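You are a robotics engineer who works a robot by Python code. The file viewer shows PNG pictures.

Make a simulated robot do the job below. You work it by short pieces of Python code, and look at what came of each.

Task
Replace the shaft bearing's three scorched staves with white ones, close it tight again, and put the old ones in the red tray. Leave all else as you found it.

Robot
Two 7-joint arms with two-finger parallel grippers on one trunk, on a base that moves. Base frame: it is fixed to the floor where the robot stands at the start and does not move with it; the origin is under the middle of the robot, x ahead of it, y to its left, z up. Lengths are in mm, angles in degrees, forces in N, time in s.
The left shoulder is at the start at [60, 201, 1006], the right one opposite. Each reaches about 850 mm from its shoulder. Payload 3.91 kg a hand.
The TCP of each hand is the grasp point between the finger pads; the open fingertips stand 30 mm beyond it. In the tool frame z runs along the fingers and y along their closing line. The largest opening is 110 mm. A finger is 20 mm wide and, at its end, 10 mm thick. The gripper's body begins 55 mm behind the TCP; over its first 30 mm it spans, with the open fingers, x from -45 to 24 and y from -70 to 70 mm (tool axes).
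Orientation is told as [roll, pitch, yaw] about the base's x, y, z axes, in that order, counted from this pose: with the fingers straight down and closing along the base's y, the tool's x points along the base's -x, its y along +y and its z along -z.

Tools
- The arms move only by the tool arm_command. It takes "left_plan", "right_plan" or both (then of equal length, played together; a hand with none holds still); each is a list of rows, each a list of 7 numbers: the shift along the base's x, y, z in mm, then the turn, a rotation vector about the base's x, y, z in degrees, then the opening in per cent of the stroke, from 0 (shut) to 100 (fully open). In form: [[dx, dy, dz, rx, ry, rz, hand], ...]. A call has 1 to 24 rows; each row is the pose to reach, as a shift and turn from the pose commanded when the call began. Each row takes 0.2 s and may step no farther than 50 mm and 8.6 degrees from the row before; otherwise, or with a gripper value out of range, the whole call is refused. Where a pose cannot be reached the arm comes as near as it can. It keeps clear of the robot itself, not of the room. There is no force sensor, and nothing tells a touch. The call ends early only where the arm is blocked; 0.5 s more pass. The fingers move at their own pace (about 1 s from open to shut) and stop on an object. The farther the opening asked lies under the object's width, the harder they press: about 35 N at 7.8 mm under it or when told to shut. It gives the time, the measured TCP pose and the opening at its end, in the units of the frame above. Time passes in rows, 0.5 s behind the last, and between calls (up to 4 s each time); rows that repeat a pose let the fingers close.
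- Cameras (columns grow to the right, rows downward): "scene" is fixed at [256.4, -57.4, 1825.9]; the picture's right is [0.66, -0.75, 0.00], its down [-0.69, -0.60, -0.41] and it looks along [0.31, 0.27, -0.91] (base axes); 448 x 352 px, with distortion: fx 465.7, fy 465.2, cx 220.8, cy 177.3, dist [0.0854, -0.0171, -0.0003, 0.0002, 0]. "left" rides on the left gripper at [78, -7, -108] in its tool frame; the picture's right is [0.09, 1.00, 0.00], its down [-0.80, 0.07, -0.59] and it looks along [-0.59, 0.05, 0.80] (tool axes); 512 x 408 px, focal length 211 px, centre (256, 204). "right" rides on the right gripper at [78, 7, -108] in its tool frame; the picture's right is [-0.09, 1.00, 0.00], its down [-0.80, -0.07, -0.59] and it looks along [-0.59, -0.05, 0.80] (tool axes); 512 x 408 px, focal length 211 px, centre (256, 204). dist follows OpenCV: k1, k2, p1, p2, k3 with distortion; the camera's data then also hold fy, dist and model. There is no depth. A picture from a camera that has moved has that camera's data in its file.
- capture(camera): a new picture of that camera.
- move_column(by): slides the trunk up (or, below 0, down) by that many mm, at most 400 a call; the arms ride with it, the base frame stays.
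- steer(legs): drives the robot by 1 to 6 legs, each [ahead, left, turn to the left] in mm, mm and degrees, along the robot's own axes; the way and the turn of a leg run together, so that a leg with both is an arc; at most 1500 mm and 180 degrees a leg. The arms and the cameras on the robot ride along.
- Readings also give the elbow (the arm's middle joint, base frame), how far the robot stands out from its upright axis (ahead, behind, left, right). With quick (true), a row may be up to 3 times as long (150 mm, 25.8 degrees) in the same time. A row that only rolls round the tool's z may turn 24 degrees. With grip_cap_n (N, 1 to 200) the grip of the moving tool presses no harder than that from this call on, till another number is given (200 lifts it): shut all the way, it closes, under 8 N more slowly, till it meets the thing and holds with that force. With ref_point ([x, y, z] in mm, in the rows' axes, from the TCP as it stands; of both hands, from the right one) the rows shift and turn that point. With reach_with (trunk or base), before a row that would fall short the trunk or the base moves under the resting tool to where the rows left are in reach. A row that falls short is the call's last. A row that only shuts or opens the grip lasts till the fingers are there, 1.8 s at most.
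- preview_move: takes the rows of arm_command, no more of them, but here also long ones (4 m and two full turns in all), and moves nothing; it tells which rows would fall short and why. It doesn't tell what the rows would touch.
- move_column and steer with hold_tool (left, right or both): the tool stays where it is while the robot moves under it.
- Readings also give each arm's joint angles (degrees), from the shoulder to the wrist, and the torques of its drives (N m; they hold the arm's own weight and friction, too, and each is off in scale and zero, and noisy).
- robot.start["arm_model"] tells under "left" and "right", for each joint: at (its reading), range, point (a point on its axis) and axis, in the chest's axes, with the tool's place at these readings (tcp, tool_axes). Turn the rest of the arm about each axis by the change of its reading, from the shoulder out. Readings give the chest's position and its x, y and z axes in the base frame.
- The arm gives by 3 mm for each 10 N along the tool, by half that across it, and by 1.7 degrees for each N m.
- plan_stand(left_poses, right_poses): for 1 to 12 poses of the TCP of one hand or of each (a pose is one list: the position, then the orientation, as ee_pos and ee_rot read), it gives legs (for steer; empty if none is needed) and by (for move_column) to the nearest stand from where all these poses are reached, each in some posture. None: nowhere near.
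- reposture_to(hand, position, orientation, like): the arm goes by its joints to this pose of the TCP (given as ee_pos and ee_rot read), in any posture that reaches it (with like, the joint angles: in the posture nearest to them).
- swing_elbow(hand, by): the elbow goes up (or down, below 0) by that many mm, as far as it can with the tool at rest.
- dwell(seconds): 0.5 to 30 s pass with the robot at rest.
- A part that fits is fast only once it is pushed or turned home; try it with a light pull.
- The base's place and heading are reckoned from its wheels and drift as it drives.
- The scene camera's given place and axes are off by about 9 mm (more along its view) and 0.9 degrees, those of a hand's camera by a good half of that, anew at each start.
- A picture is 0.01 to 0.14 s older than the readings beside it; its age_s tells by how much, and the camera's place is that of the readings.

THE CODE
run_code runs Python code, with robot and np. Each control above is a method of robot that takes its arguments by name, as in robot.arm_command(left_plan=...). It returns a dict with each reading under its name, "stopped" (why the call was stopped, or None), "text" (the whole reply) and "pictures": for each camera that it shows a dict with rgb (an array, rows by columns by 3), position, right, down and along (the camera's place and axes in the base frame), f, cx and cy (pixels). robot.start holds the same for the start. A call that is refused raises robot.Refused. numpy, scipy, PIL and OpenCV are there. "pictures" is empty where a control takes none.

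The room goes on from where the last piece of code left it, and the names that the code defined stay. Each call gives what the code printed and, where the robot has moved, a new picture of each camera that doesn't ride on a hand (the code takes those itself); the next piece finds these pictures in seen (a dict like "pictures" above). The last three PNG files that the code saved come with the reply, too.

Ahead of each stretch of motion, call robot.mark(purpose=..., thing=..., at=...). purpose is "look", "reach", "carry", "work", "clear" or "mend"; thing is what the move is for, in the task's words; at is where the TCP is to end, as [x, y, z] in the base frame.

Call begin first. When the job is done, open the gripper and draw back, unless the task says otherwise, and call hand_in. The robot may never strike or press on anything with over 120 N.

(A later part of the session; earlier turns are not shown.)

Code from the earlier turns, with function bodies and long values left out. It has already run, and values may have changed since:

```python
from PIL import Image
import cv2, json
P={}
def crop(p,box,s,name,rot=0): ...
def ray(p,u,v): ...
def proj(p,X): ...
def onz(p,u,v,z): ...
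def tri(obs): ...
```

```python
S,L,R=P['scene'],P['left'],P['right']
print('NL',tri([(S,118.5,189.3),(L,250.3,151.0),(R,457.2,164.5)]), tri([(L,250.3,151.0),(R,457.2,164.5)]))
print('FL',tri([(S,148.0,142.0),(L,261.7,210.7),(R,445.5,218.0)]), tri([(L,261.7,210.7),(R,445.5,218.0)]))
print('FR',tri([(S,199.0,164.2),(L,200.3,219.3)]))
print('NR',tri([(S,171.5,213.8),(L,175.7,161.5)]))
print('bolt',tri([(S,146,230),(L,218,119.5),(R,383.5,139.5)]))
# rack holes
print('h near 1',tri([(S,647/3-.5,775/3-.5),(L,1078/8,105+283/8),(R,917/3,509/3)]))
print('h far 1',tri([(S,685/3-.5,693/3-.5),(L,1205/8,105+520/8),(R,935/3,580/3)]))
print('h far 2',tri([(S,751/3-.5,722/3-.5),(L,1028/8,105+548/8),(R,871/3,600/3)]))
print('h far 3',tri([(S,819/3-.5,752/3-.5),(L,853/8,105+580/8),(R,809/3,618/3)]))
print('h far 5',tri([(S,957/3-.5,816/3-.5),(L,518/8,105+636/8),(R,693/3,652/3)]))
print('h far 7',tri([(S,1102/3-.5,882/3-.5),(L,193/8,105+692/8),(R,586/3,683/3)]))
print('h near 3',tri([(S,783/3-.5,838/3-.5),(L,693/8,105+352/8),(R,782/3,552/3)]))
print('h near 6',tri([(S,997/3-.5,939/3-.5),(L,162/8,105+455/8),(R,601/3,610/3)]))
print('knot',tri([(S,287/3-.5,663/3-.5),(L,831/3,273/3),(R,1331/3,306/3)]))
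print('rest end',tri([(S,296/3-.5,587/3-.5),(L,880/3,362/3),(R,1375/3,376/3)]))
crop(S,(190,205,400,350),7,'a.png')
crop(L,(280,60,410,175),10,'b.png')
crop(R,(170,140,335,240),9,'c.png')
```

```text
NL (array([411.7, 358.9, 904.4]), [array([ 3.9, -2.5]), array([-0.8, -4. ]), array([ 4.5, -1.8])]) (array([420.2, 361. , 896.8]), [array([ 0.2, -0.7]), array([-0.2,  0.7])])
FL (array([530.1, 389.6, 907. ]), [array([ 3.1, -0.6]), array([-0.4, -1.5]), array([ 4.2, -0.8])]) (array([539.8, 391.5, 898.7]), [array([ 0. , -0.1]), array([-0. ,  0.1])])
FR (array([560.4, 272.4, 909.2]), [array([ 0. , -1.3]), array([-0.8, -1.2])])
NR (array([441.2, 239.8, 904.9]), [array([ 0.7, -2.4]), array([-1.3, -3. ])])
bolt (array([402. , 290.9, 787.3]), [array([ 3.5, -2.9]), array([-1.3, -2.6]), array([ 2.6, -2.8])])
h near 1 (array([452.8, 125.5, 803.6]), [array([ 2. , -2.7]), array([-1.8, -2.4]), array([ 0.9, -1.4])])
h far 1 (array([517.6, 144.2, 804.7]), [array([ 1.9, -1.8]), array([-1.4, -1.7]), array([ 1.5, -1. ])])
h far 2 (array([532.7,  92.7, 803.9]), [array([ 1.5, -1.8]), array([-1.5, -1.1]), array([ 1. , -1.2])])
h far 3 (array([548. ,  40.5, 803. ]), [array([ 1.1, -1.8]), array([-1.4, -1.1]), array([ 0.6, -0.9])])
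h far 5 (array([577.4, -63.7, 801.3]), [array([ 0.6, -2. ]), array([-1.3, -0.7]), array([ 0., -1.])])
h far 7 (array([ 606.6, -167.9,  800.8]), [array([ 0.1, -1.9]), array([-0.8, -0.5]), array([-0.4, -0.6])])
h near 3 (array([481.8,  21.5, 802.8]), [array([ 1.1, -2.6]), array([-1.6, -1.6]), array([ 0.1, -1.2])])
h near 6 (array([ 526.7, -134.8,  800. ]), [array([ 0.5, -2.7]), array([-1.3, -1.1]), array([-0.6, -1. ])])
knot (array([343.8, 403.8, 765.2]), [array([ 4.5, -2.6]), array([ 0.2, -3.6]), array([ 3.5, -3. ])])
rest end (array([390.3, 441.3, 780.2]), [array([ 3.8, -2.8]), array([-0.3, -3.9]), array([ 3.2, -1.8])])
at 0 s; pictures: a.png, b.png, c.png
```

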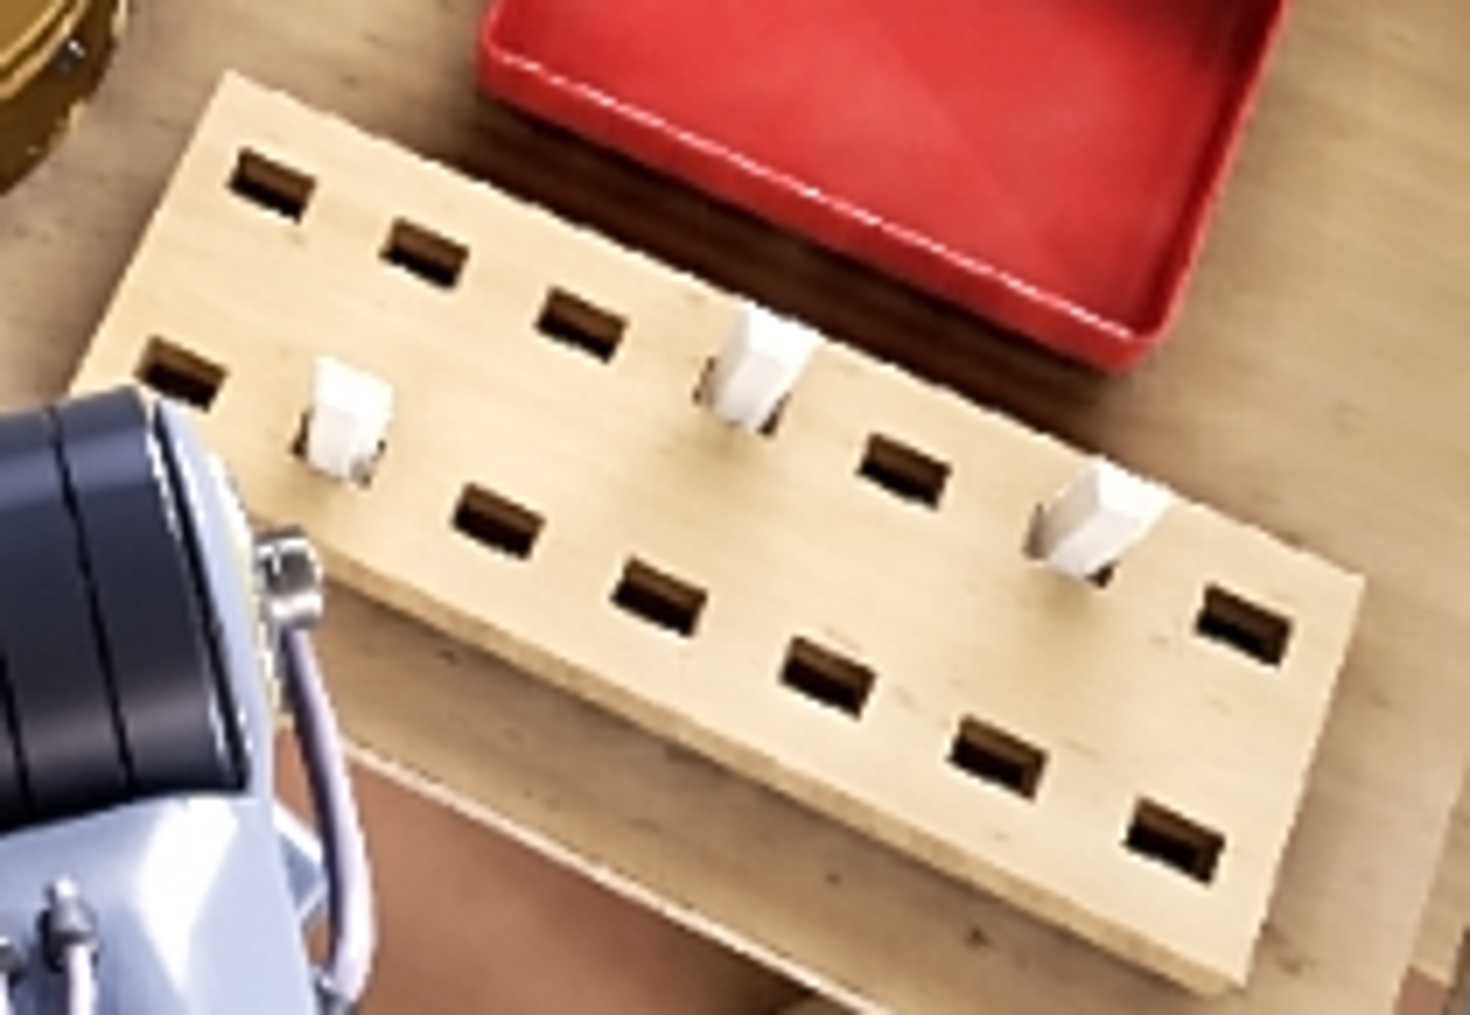

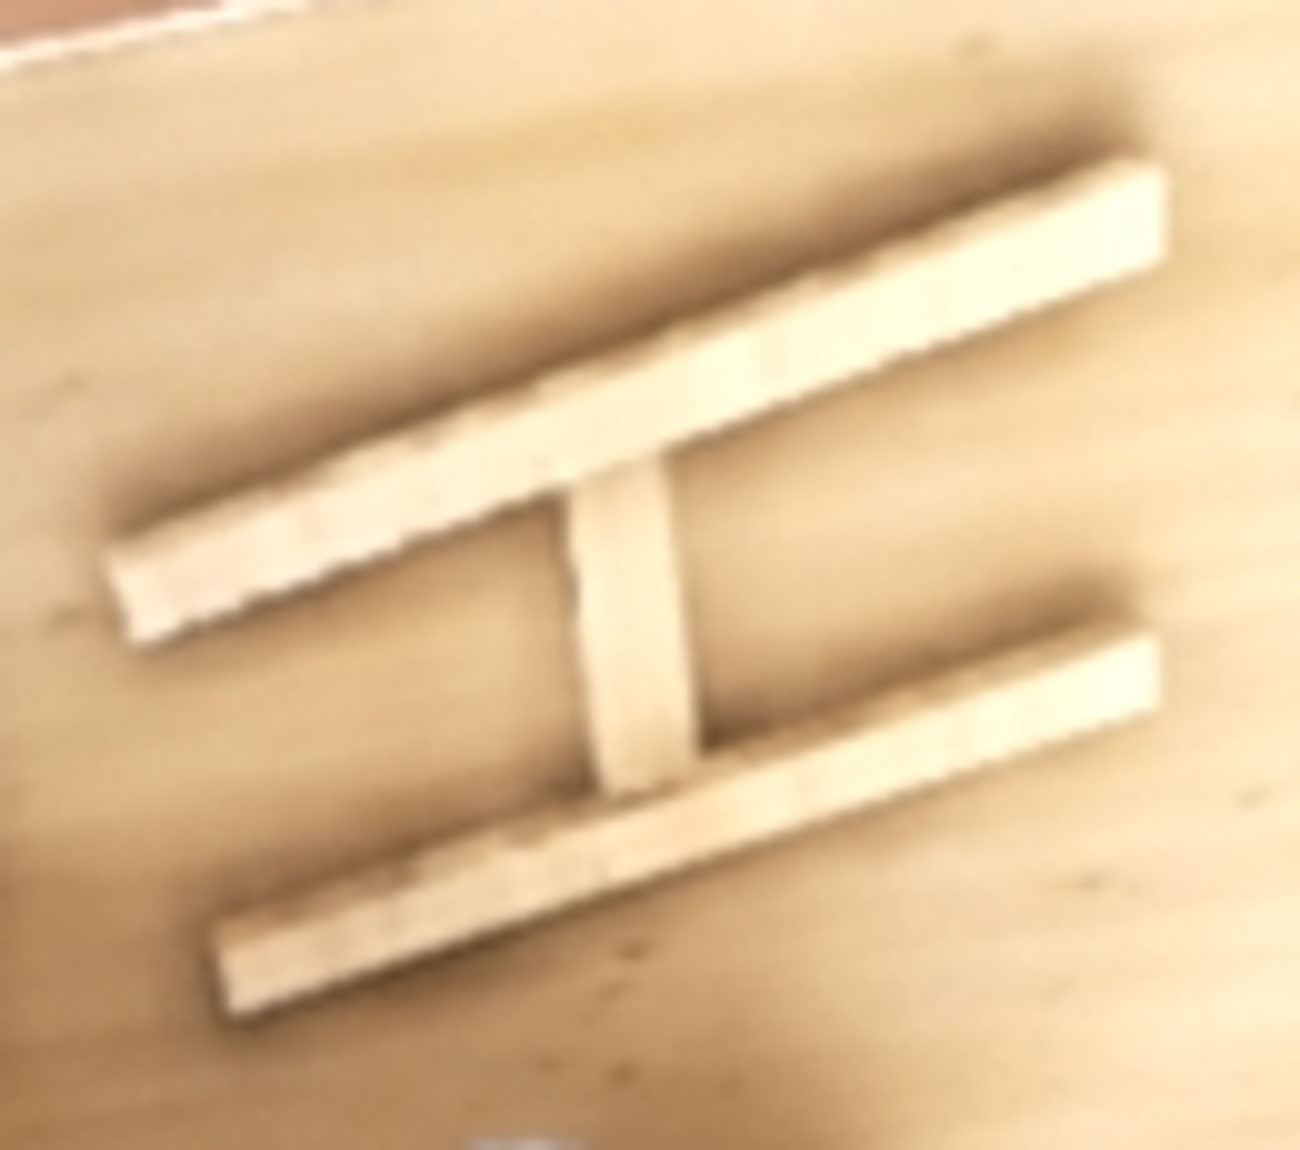

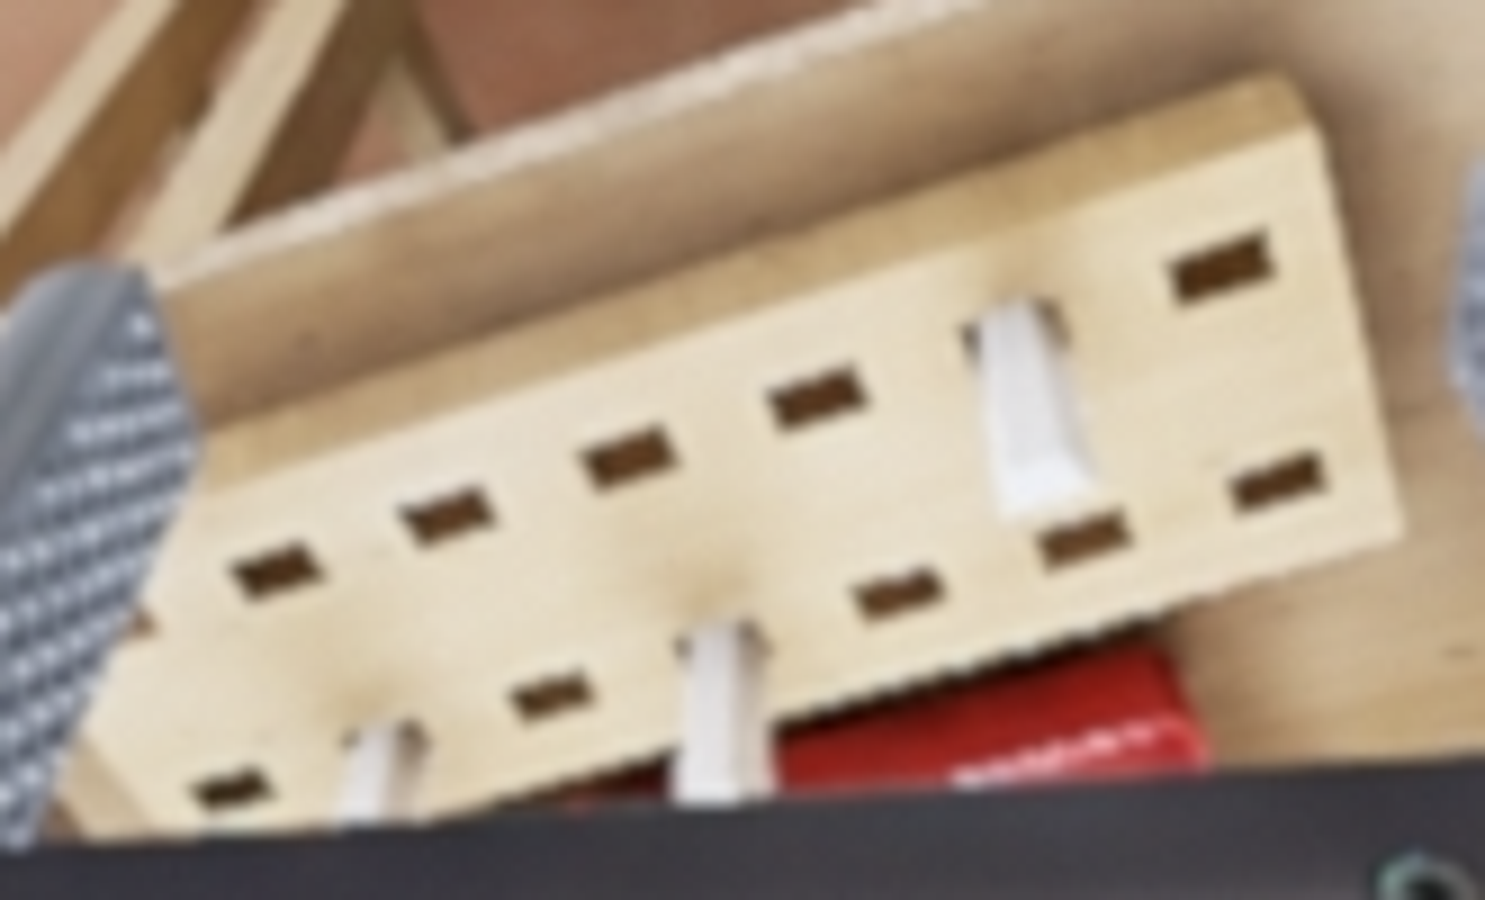

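```python
from scipy.optimize import least_squares
from scipy.spatial.transform import Rotation as Rot
def adj(p,d):
    # d: shift (camera axes, mm) and turn (camera axes, deg)
    M=np.stack([p['right'],p['down'],p['along']],1)
    U,_,Vt=np.linalg.svd(M);M=U@Vt
    M2=M@Rot.from_rotvec(np.radians(d[3:6])).as_matrix()
    q=dict(p);q['position']=p['position']+M@d[:3];q['right'],q['down'],q['along']=M2.T
    return q
s3=lambda x,y:(x/3-.5,y/3-.5)
sa=lambda x,y:(190+x/7-.5,205+y/7-.5)
la=lambda x,y:(x/8,105+y/8)
ra=lambda x,y:(170+x/9,140+y/9)
holes={(0,0):dict(S=sa(182,374),L=la(1078,283),R=ra(1222,268)),
(0,2):dict(S=sa(498,520),L=la(693,352),R=ra(818,400)),
(0,3):dict(S=sa(660,597),L=la(515,388),R=ra(630,459)),
(0,4):dict(S=sa(827,676),L=la(337,423),R=ra(448,516)),
(0,5):dict(S=sa(998,758),L=la(162,455),R=ra(277,572)),
(0,6):dict(S=sa(1175,842)),
(1,0):dict(S=sa(272,184),L=la(1205,520),R=ra(1278,484)),
(1,1):dict(S=sa(425,253),L=la(1028,548),R=ra(1085,540)),
(1,2):dict(S=sa(581,323),L=la(853,580),R=ra(898,594)),
(1,4):dict(S=sa(904,471),L=la(518,636),R=ra(551,696)),
(1,6):dict(S=sa(1244,626),L=la(193,692),R=ra(231,789))}
nuts0={0:dict(S=(118.5,189.3),L=(250.3,151.0),R=(457.2,164.5)),3:dict(S=(148.0,142.0),L=(261.7,210.7),R=(445.5,218.0)),2:dict(S=(199.0,164.2),L=(200.3,219.3)),1:dict(S=(171.5,213.8))}
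free0=[dict(S=s3(287,663),L=(831/3,273/3),R=(1331/3,306/3)),dict(S=(146,230),L=(218,119.5),R=(383.5,139.5)),dict(S=s3(58,540),L=(280+116.7,60+17.0))]
def res0(x,show=False):
    C={'S':adj(S,x[0:6]),'L':adj(L,x[6:12]),'R':adj(R,x[12:18])}
    r=[x[0:6]/[5,5,9,.55,.55,.55],x[6:12]/[3,3,3,.3,.3,.3],x[12:18]/[3,3,3,.3,.3,.3]]
    hx,hy,hz,ha,p1,p2=x[18:24]; cx,cy,cz,ca,cr=x[24:29]
    e1=np.array([np.cos(np.radians(ha)),np.sin(np.radians(ha)),0]);e2=np.array([e1[1],-e1[0],0])
    for (i,j),o in holes.items():
        X=np.array([hx,hy,hz])+i*p1*e1+j*p2*e2
        for c,uv in o.items(): r.append((proj(C[c],X)[0]-uv)/.3)
    for k,o in nuts0.items():
        a=np.radians(ca+90*k);X=[cx+cr*np.cos(a),cy+cr*np.sin(a),cz]
        for c,uv in o.items(): r.append((proj(C[c],X)[0]-uv)/.3)
    for k,o in enumerate(free0[:2]):
        for c,uv in o.items(): r.append((proj(C[c],x[29+3*k:32+3*k])[0]-uv)/.5)
    return np.concatenate(r)
x0=np.r_[np.zeros(18),452,125,803,16,68,54,485,315,903,150,86,343,403,765,402,290,787]
sol=least_squares(res0,x0);x=sol.x
print(x[:18].reshape(3,6),x[18:24],x[24:29],x[29:],np.sqrt(np.mean(sol.fun**2)))
print(np.sqrt(np.diag(np.linalg.inv(sol.jac.T@sol.jac)))[18:29])
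S1,L1,R1=adj(S,x[0:6]),adj(L,x[6:12]),adj(R,x[12:18]); dS=x[0:6].copy();dL=x[6:12].copy();dR=x[12:18].copy()
def ortho(p,z,xr,yr,s,name=None,grid=50):
    xs=np.arange(xr[1],xr[0],-1/s);ys=np.arange(yr[1],yr[0],-1/s)
    Y,X=np.meshgrid(ys,xs);uv=proj(p,np.stack([X.ravel(),Y.ravel(),np.full(X.size,z)],1))
    off=0 if 'dist' in p else .5
    im=cv2.remap(p['rgb'],(uv[:,0]-off).reshape(X.shape).astype('f4'),(uv[:,1]-off).reshape(X.shape).astype('f4'),cv2.INTER_CUBIC)
    im=np.ascontiguousarray(im)
    if grid:
        for gx in range(int(np.ceil(xr[0]/grid))*grid,int(xr[1]),grid):
            for gy in range(int(np.ceil(yr[0]/grid))*grid,int(yr[1]),grid):
                cv2.drawMarker(im,(int(round((yr[1]-gy)*s)),int(round((xr[1]-gx)*s))),(0,80,255),cv2.MARKER_CROSS,7,1)
            cv2.putText(im,str(gx),(2,int((xr[1]-gx)*s)),0,.4,(0,80,255),1)
        for gy in range(int(np.ceil(yr[0]/grid))*grid,int(yr[1]),grid): cv2.putText(im,str(gy),(int((yr[1]-gy)*s)-10,12),0,.4,(0,80,255),1)
    if name: Image.fromarray(im).save(name)
    return im
zt=x[31]
ortho(S1,zt,(150,950),(-350,900),1.2,'a.png');ortho(L1,zt,(150,950),(-350,900),1.2,'b.png');
```

```text
[[ 1.7 -4.4  9.6  0.2  0.7  0.5]
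 [ 1.2 -2.1 -0.7 -0.4  0.2 -0.1]
 [-1.7  1.1 -0.5  0.1 -0.2  0.1]] [464.  123.8 790.2  15.4  69.7  54.9] [501.4 317.3 891.5 149.8  90.9] [353.3 408.8 749.7 413.  293.4 771.2] 0.5367561396303006
[3.2 2.5 5.3 0.2 0.7 0.6 3.3 2.7 4.4 0.2 0.9]
at 0 s; pictures: a.png, b.png
```

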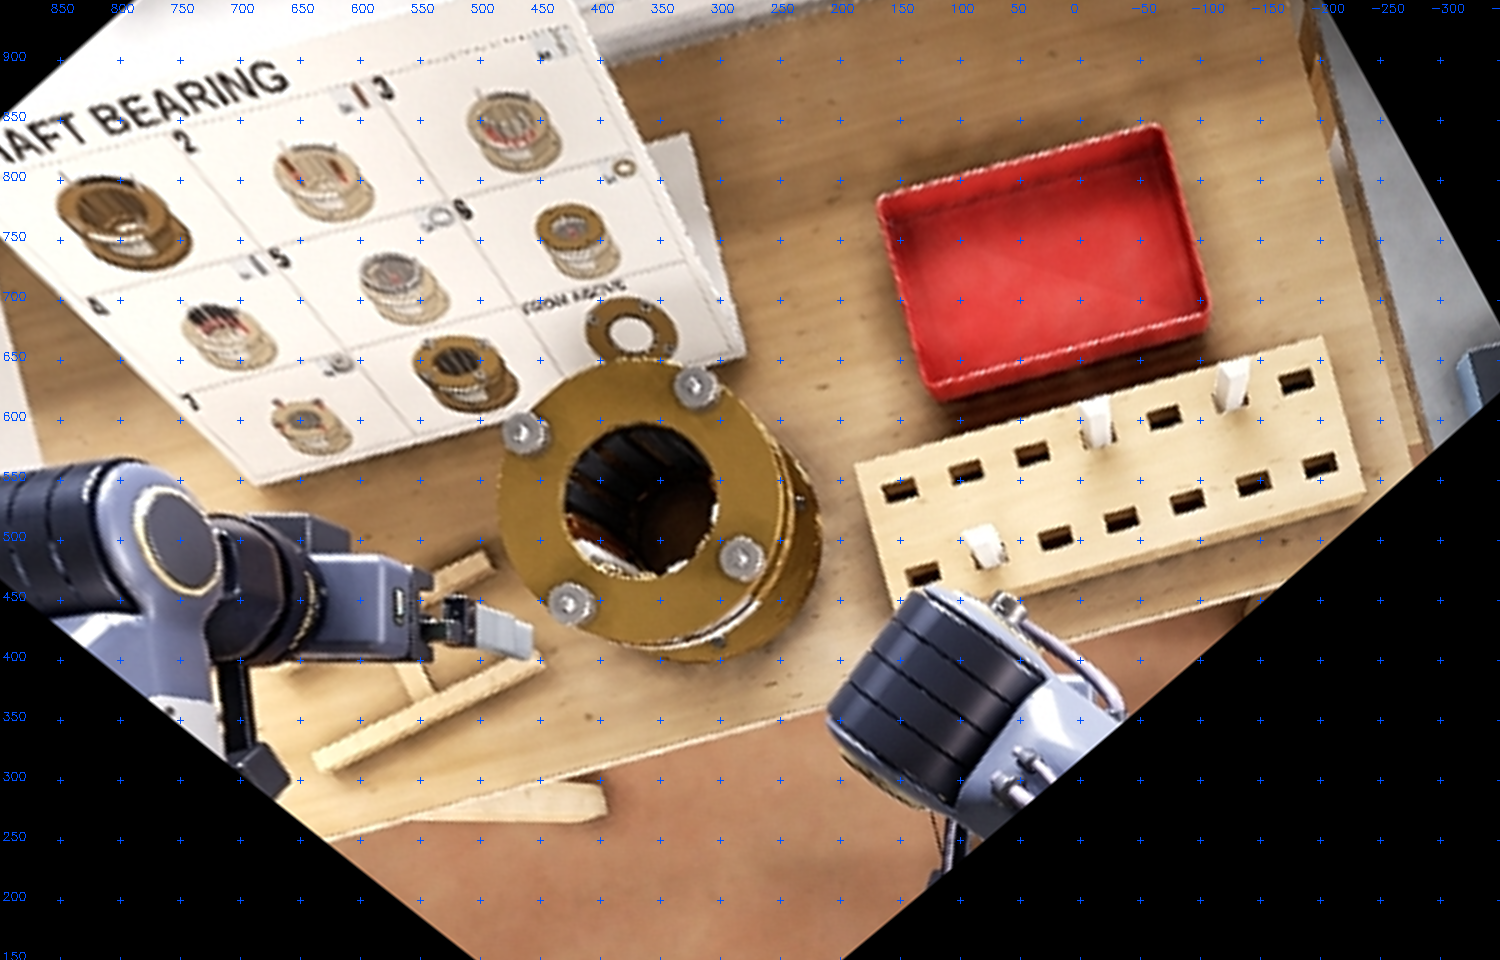

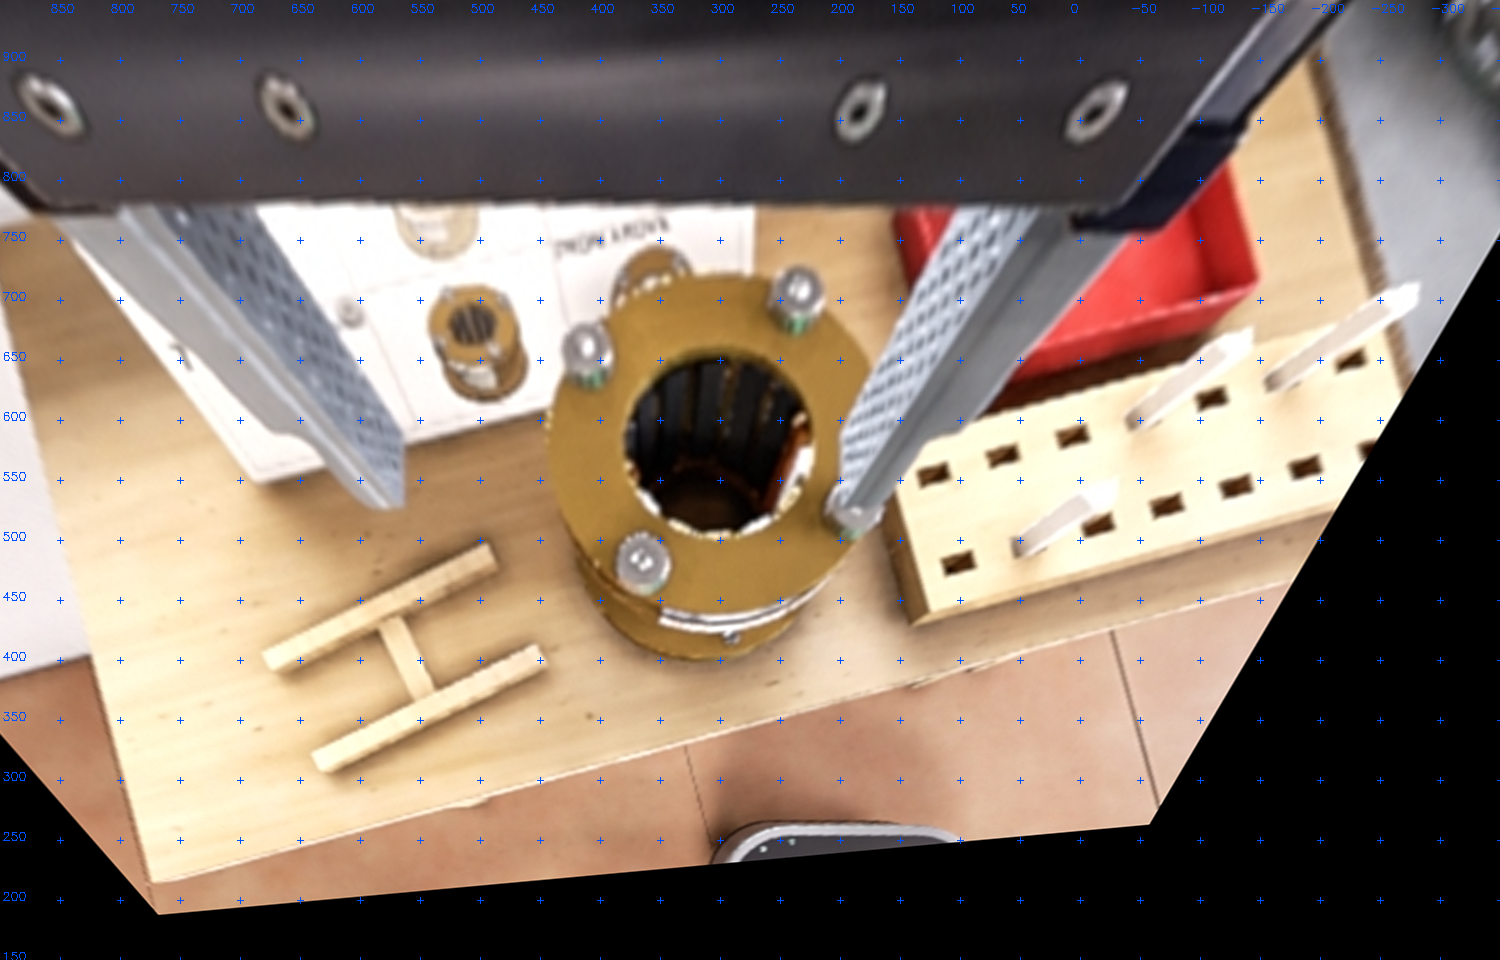

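```python
a=onz(S1,*s3(659,503),750);b=onz(S1,*s3(229,318),750);print(a,b)
e=(b-a)/np.linalg.norm(b-a)
o,d=ray(S1,*s3(751,174));t=((a-o)@e)/(d@e);top=o+t*d;print('sheet top',top,'back by',np.linalg.norm((top-a)[:2]))
print('tray rim',[onz(S1,*s3(*q),795) for q in [(852,476),(1130,590),(1062,760),(776,640)]])
print('tray near corner',tri([(S1,*s3(1062,760)),(L1,530/8,105+858/8)]))
print('stave tops',tri([(S1,*sa(352,388)),(L1,*la(727,432)),(R1,*ra(1045,492))]),tri([(S1,*sa(780,330)),(L1,*la(513,748))]),tri([(S1,*sa(1133,490)),(L1,*la(153,803))]))
print('rest',tri([(S1,*s3(294,579)),(L1,280+12.5,60+60.5)]),tri([(S1,*s3(63,529)),(L1,280+116.5,60+21.5)]),tri([(S1,*s3(331,486)),(L1,280+22.7,60+97.5)]))
R0=np.diag([-1.,1,-1])
def Rm(rpy): return Rot.from_euler('xyz',rpy,degrees=True).as_matrix()@R0
def rpy_of(M): return Rot.from_matrix(M@R0.T).as_euler('xyz',degrees=True)
def Rz(a): return Rot.from_euler('z',a,degrees=True).as_matrix()
for h,p in (('left',L),('right',R)):
    M=Rm(robot.start[h+'_ee_rot']);print(M.T@(p['position']-np.array(robot.start[h+'_ee_pos'])),np.round(M.T@p['along'],3).tolist())
print(robot.preview_move(left_plan=[[58,-2,-150,0,0,-120,45]]))
```

```text
[655.8 276.9 750. ] [544.5 686.3 750. ]
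sheet top [ 801.4  316.4 1010.1] back by 150.94199096684238
tray rim [array([761., 159., 795.]), array([822.7, -66.8, 795. ]), array([ 673.5, -103.1,  795. ]), array([608.8, 117. , 795. ])]
tray near corner (array([ 676.2, -103. ,  790.4]), [array([ 0.1, -0.4]), array([-0.2, -0.3])])
stave tops (array([480.6,  70.8, 858.5]), [array([-0.1, -0.1]), array([-0.1,  0.6]), array([-0.1, -0.6])]) (array([576.8, -16.1, 860. ]), [array([-0.1,  0.4]), array([0.3, 0.4])]) (array([ 606. , -122.3,  858.3]), [array([-0.1,  0.6]), array([0.3, 0.5])])
rest (array([402.3, 446.9, 772.5]), [array([-0.3,  0.9]), array([0.3, 1.2])]) (array([319.2, 674.1, 688.2]), [array([ 0., -0.]), array([ 0., -0.])]) (array([481.6, 487.3, 767.6]), [array([0. , 0.7]), array([0.4, 0.6])])
[  77.4   -6.4 -109.3] [-0.591, 0.05, 0.805]
[  78.3    8.  -105.8] [-0.592, -0.054, 0.804]
{'stopped': None, 'text': 'every row is in reach', 'every row is in reach': '', 'pictures': {}}
at 0 s; pictures: scene
```

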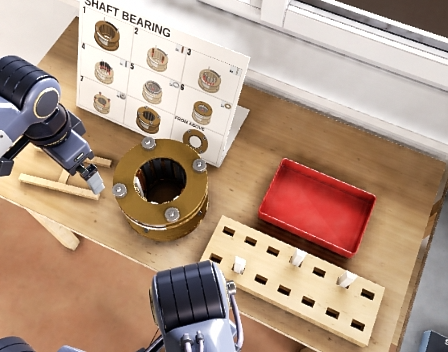

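```python
from scipy.spatial.transform import Slerp
def Mof(yaw,tilt=(0,0)):
    return Rot.from_rotvec(np.radians([tilt[0],tilt[1],0])).as_matrix()@Rz(yaw)@R0
# state vector: x,y,z,yaw,tiltx,tilty,opening(mm)
cmd={'left':np.array([365.2,365.2,1112.8,0,0,0,110.]),'right':np.array([308.4,25.4,1121.7,0,0,0,110.])}
last={}; LOG=[]; PICS=[]
def W(pos,yaw,op,tilt=(0,0)): return np.array([*pos,yaw,*tilt,op],float)
def torows(h,states):
    c=cmd[h];M0=Mof(c[3],c[4:6]);rows=[]
    for s in states:
        rv=np.degrees(Rot.from_matrix(Mof(s[3],s[4:6])@M0.T).as_rotvec())
        n=np.linalg.norm(rv)
        if n>1e-6:
            u=rv/n; best=min([rv+360*k*u for k in(-1,0,1)],key=lambda q:abs(q[2]-(s[3]-c[3])))
            rv=best
        rows.append([float(v) for v in [*(s[:3]-c[:3]),*rv,np.clip(s[6]/1.1,0,100)]])
    return rows
def path(h,wps,v=42,w=8.2,blend=25,ease=True,vend=None,start=None):
    pts=[cmd[h].copy() if start is None else start]+[np.array(p,float) for p in wps]
    def ln(a,b):
        d=b-a;return max(np.linalg.norm(d[:3])/v,np.linalg.norm(d[3:6])/w,abs(d[6])/60,1e-6)
    dense=[pts[0]]
    for i in range(1,len(pts)):
        a,b=pts[i-1],pts[i]
        if i<len(pts)-1 and blend>0:
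            c=pts[i+1];bl=blend[i-1] if hasattr(blend,'__len__') else blend
            f1=min(.5,bl/max(np.linalg.norm((b-a)[:3]),1e-6));f2=min(.5,bl/max(np.linalg.norm((c-b)[:3]),1e-6))
            p0=b+(a-b)*f1;p2=b+(c-b)*f2
            dense+=[(1-t)**2*p0+2*t*(1-t)*b+t*t*p2 for t in np.linspace(0,1,15)]
        else: dense.append(b)
    dense=np.array(dense);s=np.r_[0,np.cumsum([ln(a,b) for a,b in zip(dense[:-1],dense[1:])])]
    T=s[-1]
    if ease and T>1.2:
        n=int(np.ceil(T+1.0));st=np.ones(n);st[0]=.55;st[-1]=.45
    else: n=max(1,int(np.ceil(T-1e-6)));st=np.ones(n)
    ts=np.cumsum(st)/st.sum()*T
    return [np.array([np.interp(t,s,dense[:,k]) for k in range(7)]) for t in ts]
def report(h,r):
    c=cmd[h];M=Rm(r[h+'_ee_rot']);er=np.degrees(Rot.from_matrix(M@Mof(c[3],c[4:6]).T).as_rotvec())
    print(f"t={r['t']:.1f} {h} pos",np.array(r[h+'_ee_pos']),'err',np.array(r[h+'_ee_pos'])-c[:3],'rerr',er,'yaw',round(c[3],1),'w',r[h+'_gripper_width'],'q7',r[h+'_joint angles'][6],'tq',r[h+'_joint torques'],'STOP '+str(r['stopped']) if r['stopped'] else '')
def play(h,states,quiet=False,**kw):
    global last
    states=list(states)
    while states:
        k=24 if len(states)<=24 else int(np.ceil(len(states)/np.ceil(len(states)/24)))
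        part,states=states[:k],states[k:]
        r=robot.arm_command(**{h+'_plan':torows(h,part)},**kw);last=r
        cmd[h]=part[-1].copy();LOG.append((h,cmd[h].copy(),{k:v for k,v in r.items() if k!='pictures'}))
        if r['stopped']:
            report(h,r);print(r['text']);raise RuntimeError('stopped')
    if not quiet: report(h,r)
    return r
def go(h,wps,quiet=False,grip=None,**kw):
    return play(h,path(h,wps,**kw),quiet,**({} if grip is None else {'grip_cap_n':grip}))
def prev(h,wps):
    print(robot.preview_move(**{h+'_plan':torows(h,wps)})['text'])
def snap(c='left',name=None,s=3):
    r=robot.capture(camera=c);p=r['pictures'][c];p['cam']=c
    if c!='scene':
        p['cmd']=cmd[c].copy();p['ee']=np.array(last.get(c+'_ee_pos',cmd[c][:3]));p['w']=last.get(c+'_gripper_width')
    PICS.append(p)
    if name:
        im=Image.fromarray(p['rgb']);im.resize((im.width*s,im.height*s),Image.BICUBIC).save(name)
    print('pic',len(PICS)-1);return p
L['cam']='left';L['cmd']=cmd['left'].copy();PICS.append(L)
BC=np.array([501.4,317.3]);BA=149.8;BR=90.9;ZN=891.5
def nutxy(k): a=np.radians(BA+90*k);return BC+BR*np.array([np.cos(a),np.sin(a)])
n0=nutxy(0)
prev('left',[W([*n0,990],-80,50),W([*n0,910],-158,50),W([*n0,910],0,50),W([*n0,910],172,50)])
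robot.mark(purpose='reach',thing='near left nut of the shaft bearing',at=[*map(float,n0),910])
go('left',[W([n0[0]-8,n0[1],1005],-80,70)])
p=snap('left','a.png');print(last['text'])
```

```text
every row is in reach
t=3.2 left pos [ 414.1  363.1 1004.8] err [-0.7  0.1 -0.2] rerr [ 0.2 -0.1 -0. ] yaw -80.0 w 74.9 q7 -87.1 tq [-3.72, -9.67, 2.8, -5.21, -0.08, -0.01, 0.07] 
pic 1
t: 3.2
left_ee_pos: [414.1, 363.1, 1004.8]
left_ee_rot: [0.1, 0.2, -80.0]
left_gripper_width: 74.9
left_joint angles: [9.8, 10.5, -3.5, 95.4, -20.2, 70.4, -87.1]
left_joint torques: [-3.72, -9.67, 2.8, -5.21, -0.08, -0.01, 0.07]
left_elbow: [120.4, 325.2, 1313.9]
right_ee_pos: [308.3, 25.2, 1121.7]
right_ee_rot: [-0.1, 0.1, 0.1]
right_gripper_width: 110.0
right_joint angles: [-54.2, 18.8, -2.2, 89.2, -11.5, 88.1, 54.1]
right_joint torques: [-3.34, -5.47, 0.97, -8.4, -0.02, -0.02, 0.0]
right_elbow: [123.7, -227.0, 1336.1]
left joints allow a turn about the tool's z of: [90.0, -300.0]
trunk travel left (down, up): [-450.0, 140.0]
robot x, y, heading: [-2.9, -1.3, 0.0]
stands out: [474.0, 287.0, 464.0, 297.0]
chest position: [2.1, 0.2, 1005.7]
chest axes: [[1.0, 0.0, -0.0013], [0.0, 1.0, -0.0008], [0.0013, 0.0008, 1.0]]
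at 3 s; pictures: scene, a.png
```

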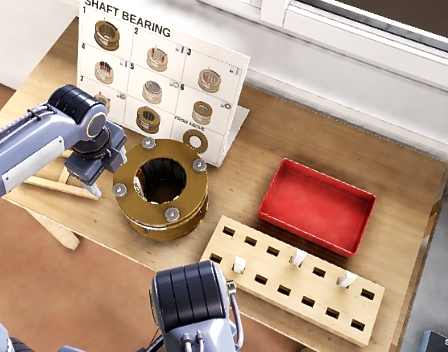

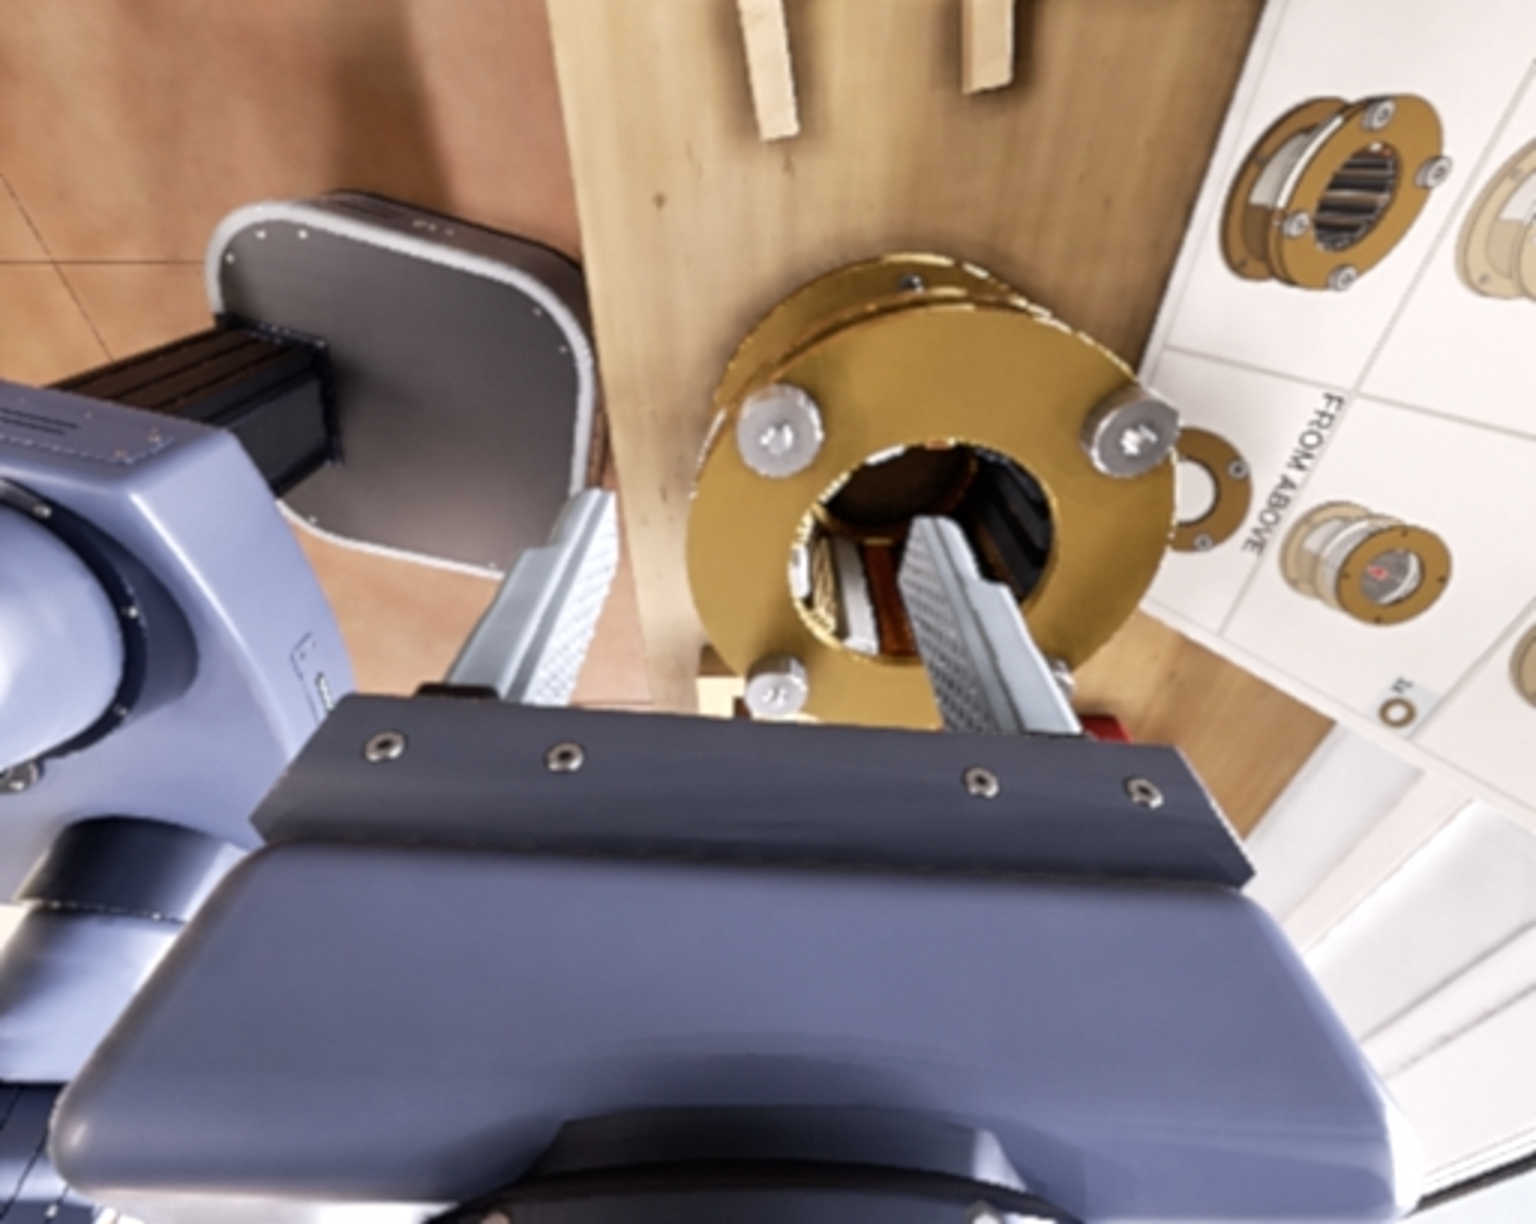

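```python
p1=PICS[1]
crop(p1,(220,75,400,250),8,'a.png')
crop(p1,(390,20,512,250),6,'b.png',90)
for k in range(4): print(proj(adj(p1,dL),[*nutxy(k),ZN]))
```

```text
[[260.8 142.4]]
[[258.9 230. ]]
[[348.3 230.1]]
[[380.6 143.1]]
at 3 s; pictures: a.png, b.png
```

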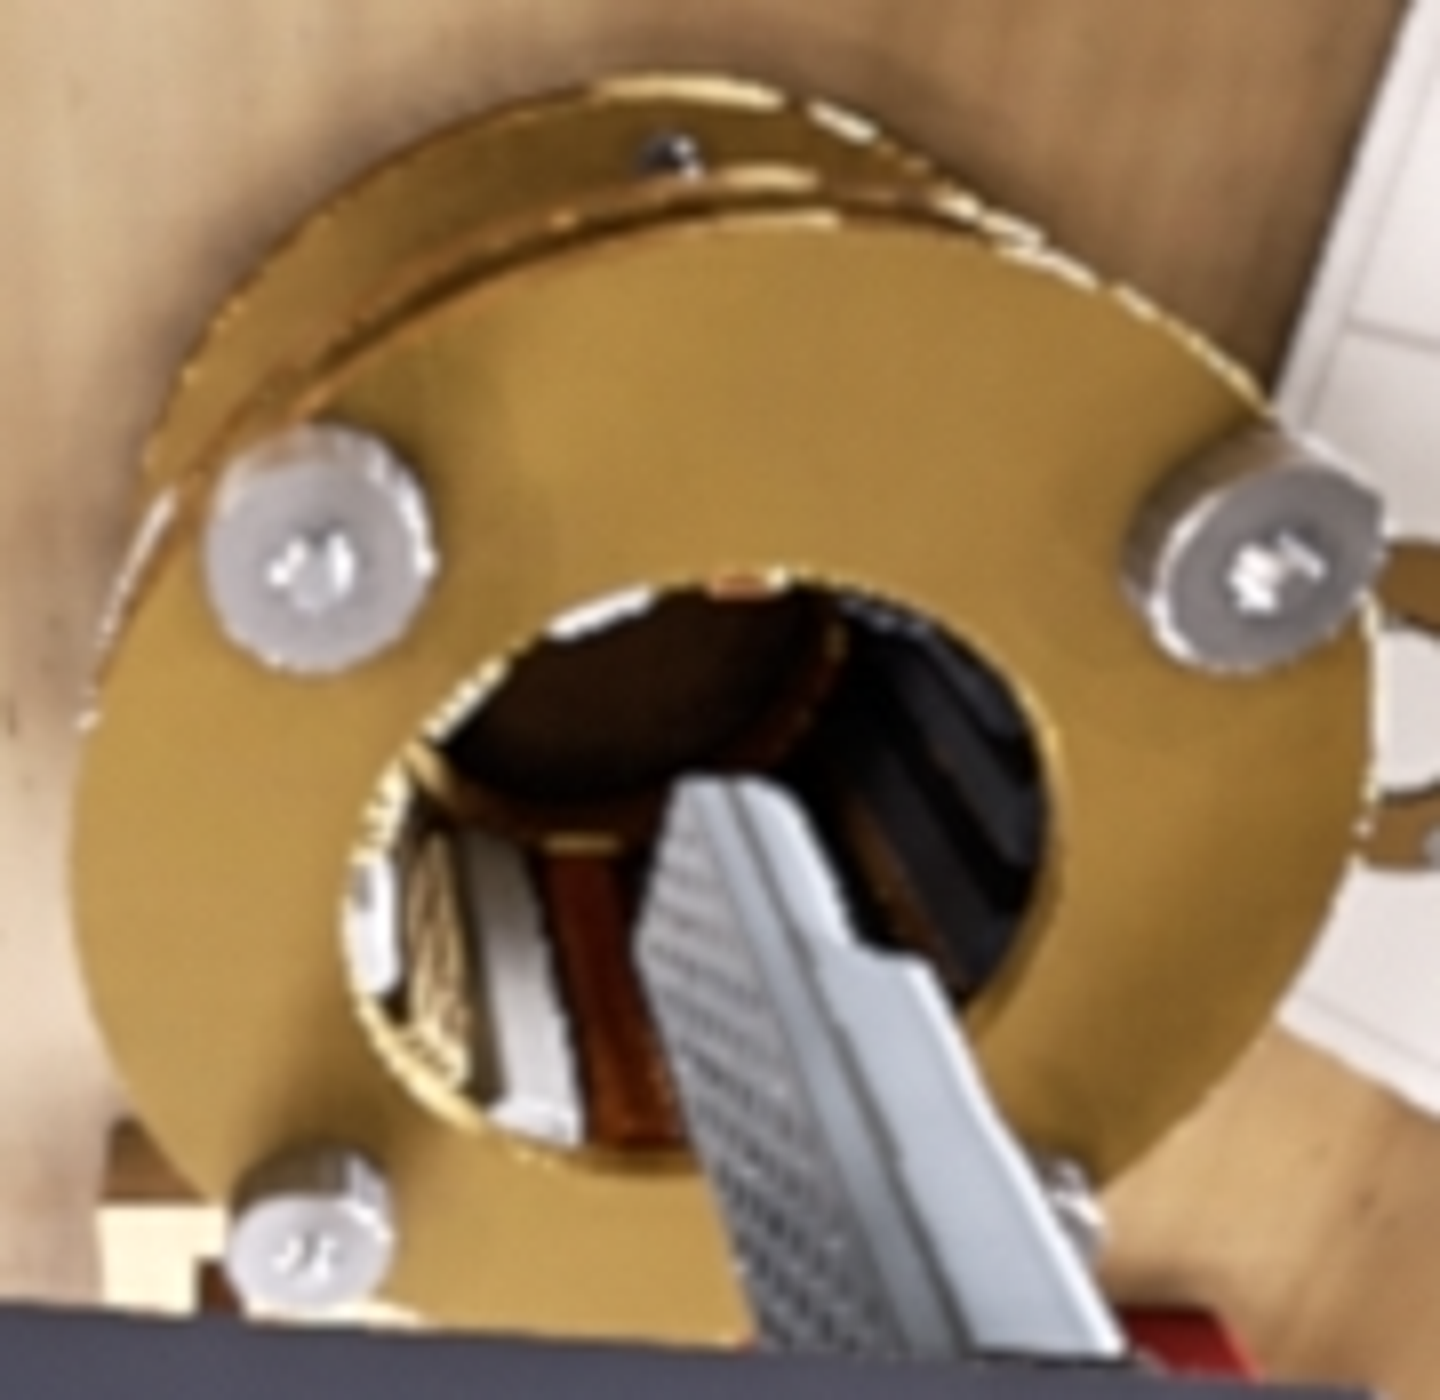

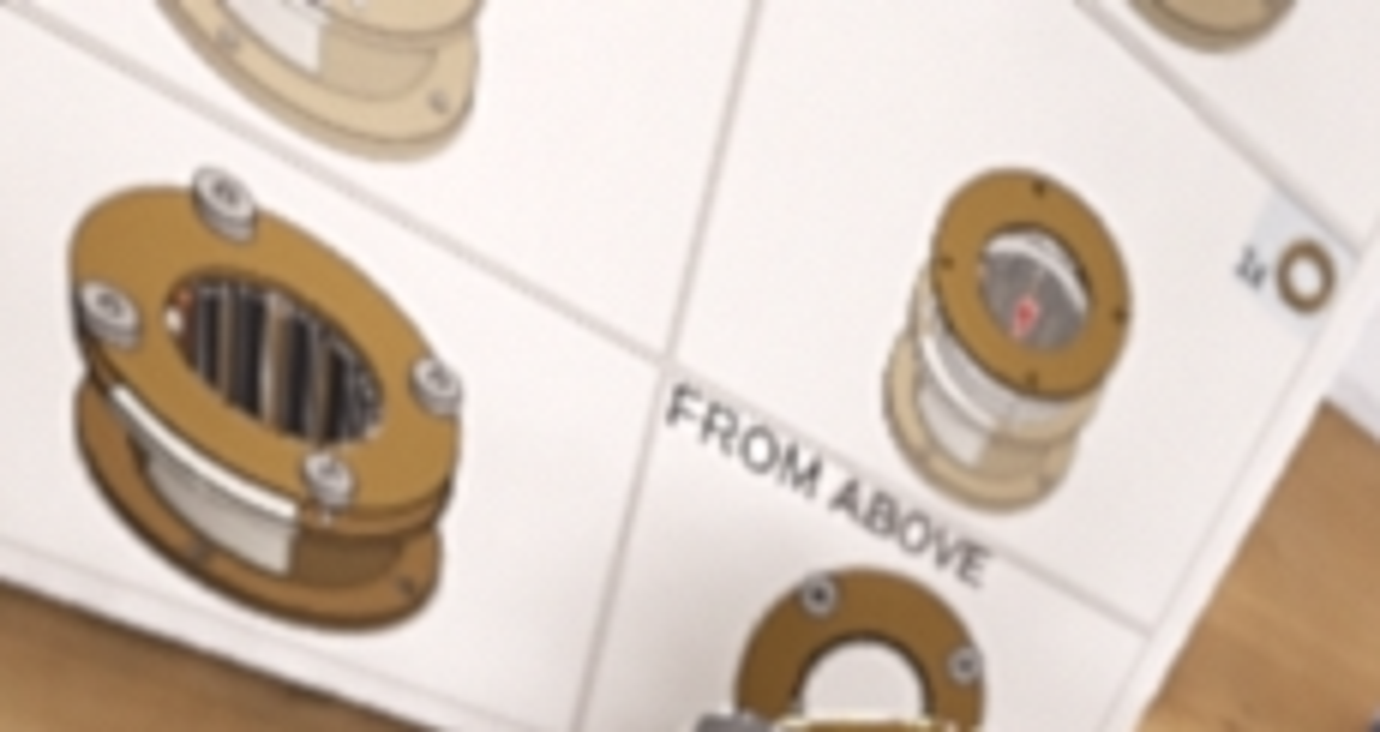

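```python
go('left',[W([n0[0],n0[1]-3,950],-155,52)])
p2=snap('left','a.png');print(last['text'])
crop(p2,(130,90,330,250),7,'b.png')
for k in range(4): print(proj(adj(p2,dL),[*nutxy(k),ZN]))
```

```text
t=6.8 left pos [421.3 359.  951. ] err [-1.5 -1.   1. ] rerr [ 0.  -0.1 -0. ] yaw -155.0 w 52.0 q7 -158.7 tq [-4.18, -11.11, 3.17, -4.71, 0.05, 0.05, 0.04] 
pic 2
t: 6.8
left_ee_pos: [421.3, 359.0, 951.0]
left_ee_rot: [0.0, 0.1, -155.0]
left_gripper_width: 52.0
left_joint angles: [18.3, 15.3, 4.3, 99.4, -23.4, 62.1, -158.7]
left_joint torques: [-4.18, -11.11, 3.17, -4.71, 0.05, 0.05, 0.04]
left_elbow: [146.9, 341.4, 1306.8]
right_ee_pos: [308.4, 25.2, 1121.7]
right_ee_rot: [-0.1, 0.1, 0.1]
right_gripper_width: 110.0
right_joint angles: [-54.2, 18.8, -2.1, 89.2, -11.5, 88.1, 54.1]
right_joint torques: [-3.23, -5.7, 1.09, -8.33, 0.01, -0.06, 0.03]
right_elbow: [123.7, -227.0, 1336.1]
left joints allow a turn about the tool's z of: [10.0, -360.0]
trunk travel left (down, up): [-450.0, 140.0]
robot x, y, heading: [-2.9, -1.3, 0.0]
stands out: [516.0, 287.0, 421.0, 297.0]
chest position: [2.1, 0.2, 1005.7]
chest axes: [[1.0, 0.0, -0.0013], [0.0, 1.0, -0.0008], [0.0013, 0.0008, 1.0]]
[[250.9 159.3]]
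[[381.  192.6]]
[[510.1  22. ]]
[[315.3 -67.4]]
at 7 s; pictures: scene, a.png, b.png
```

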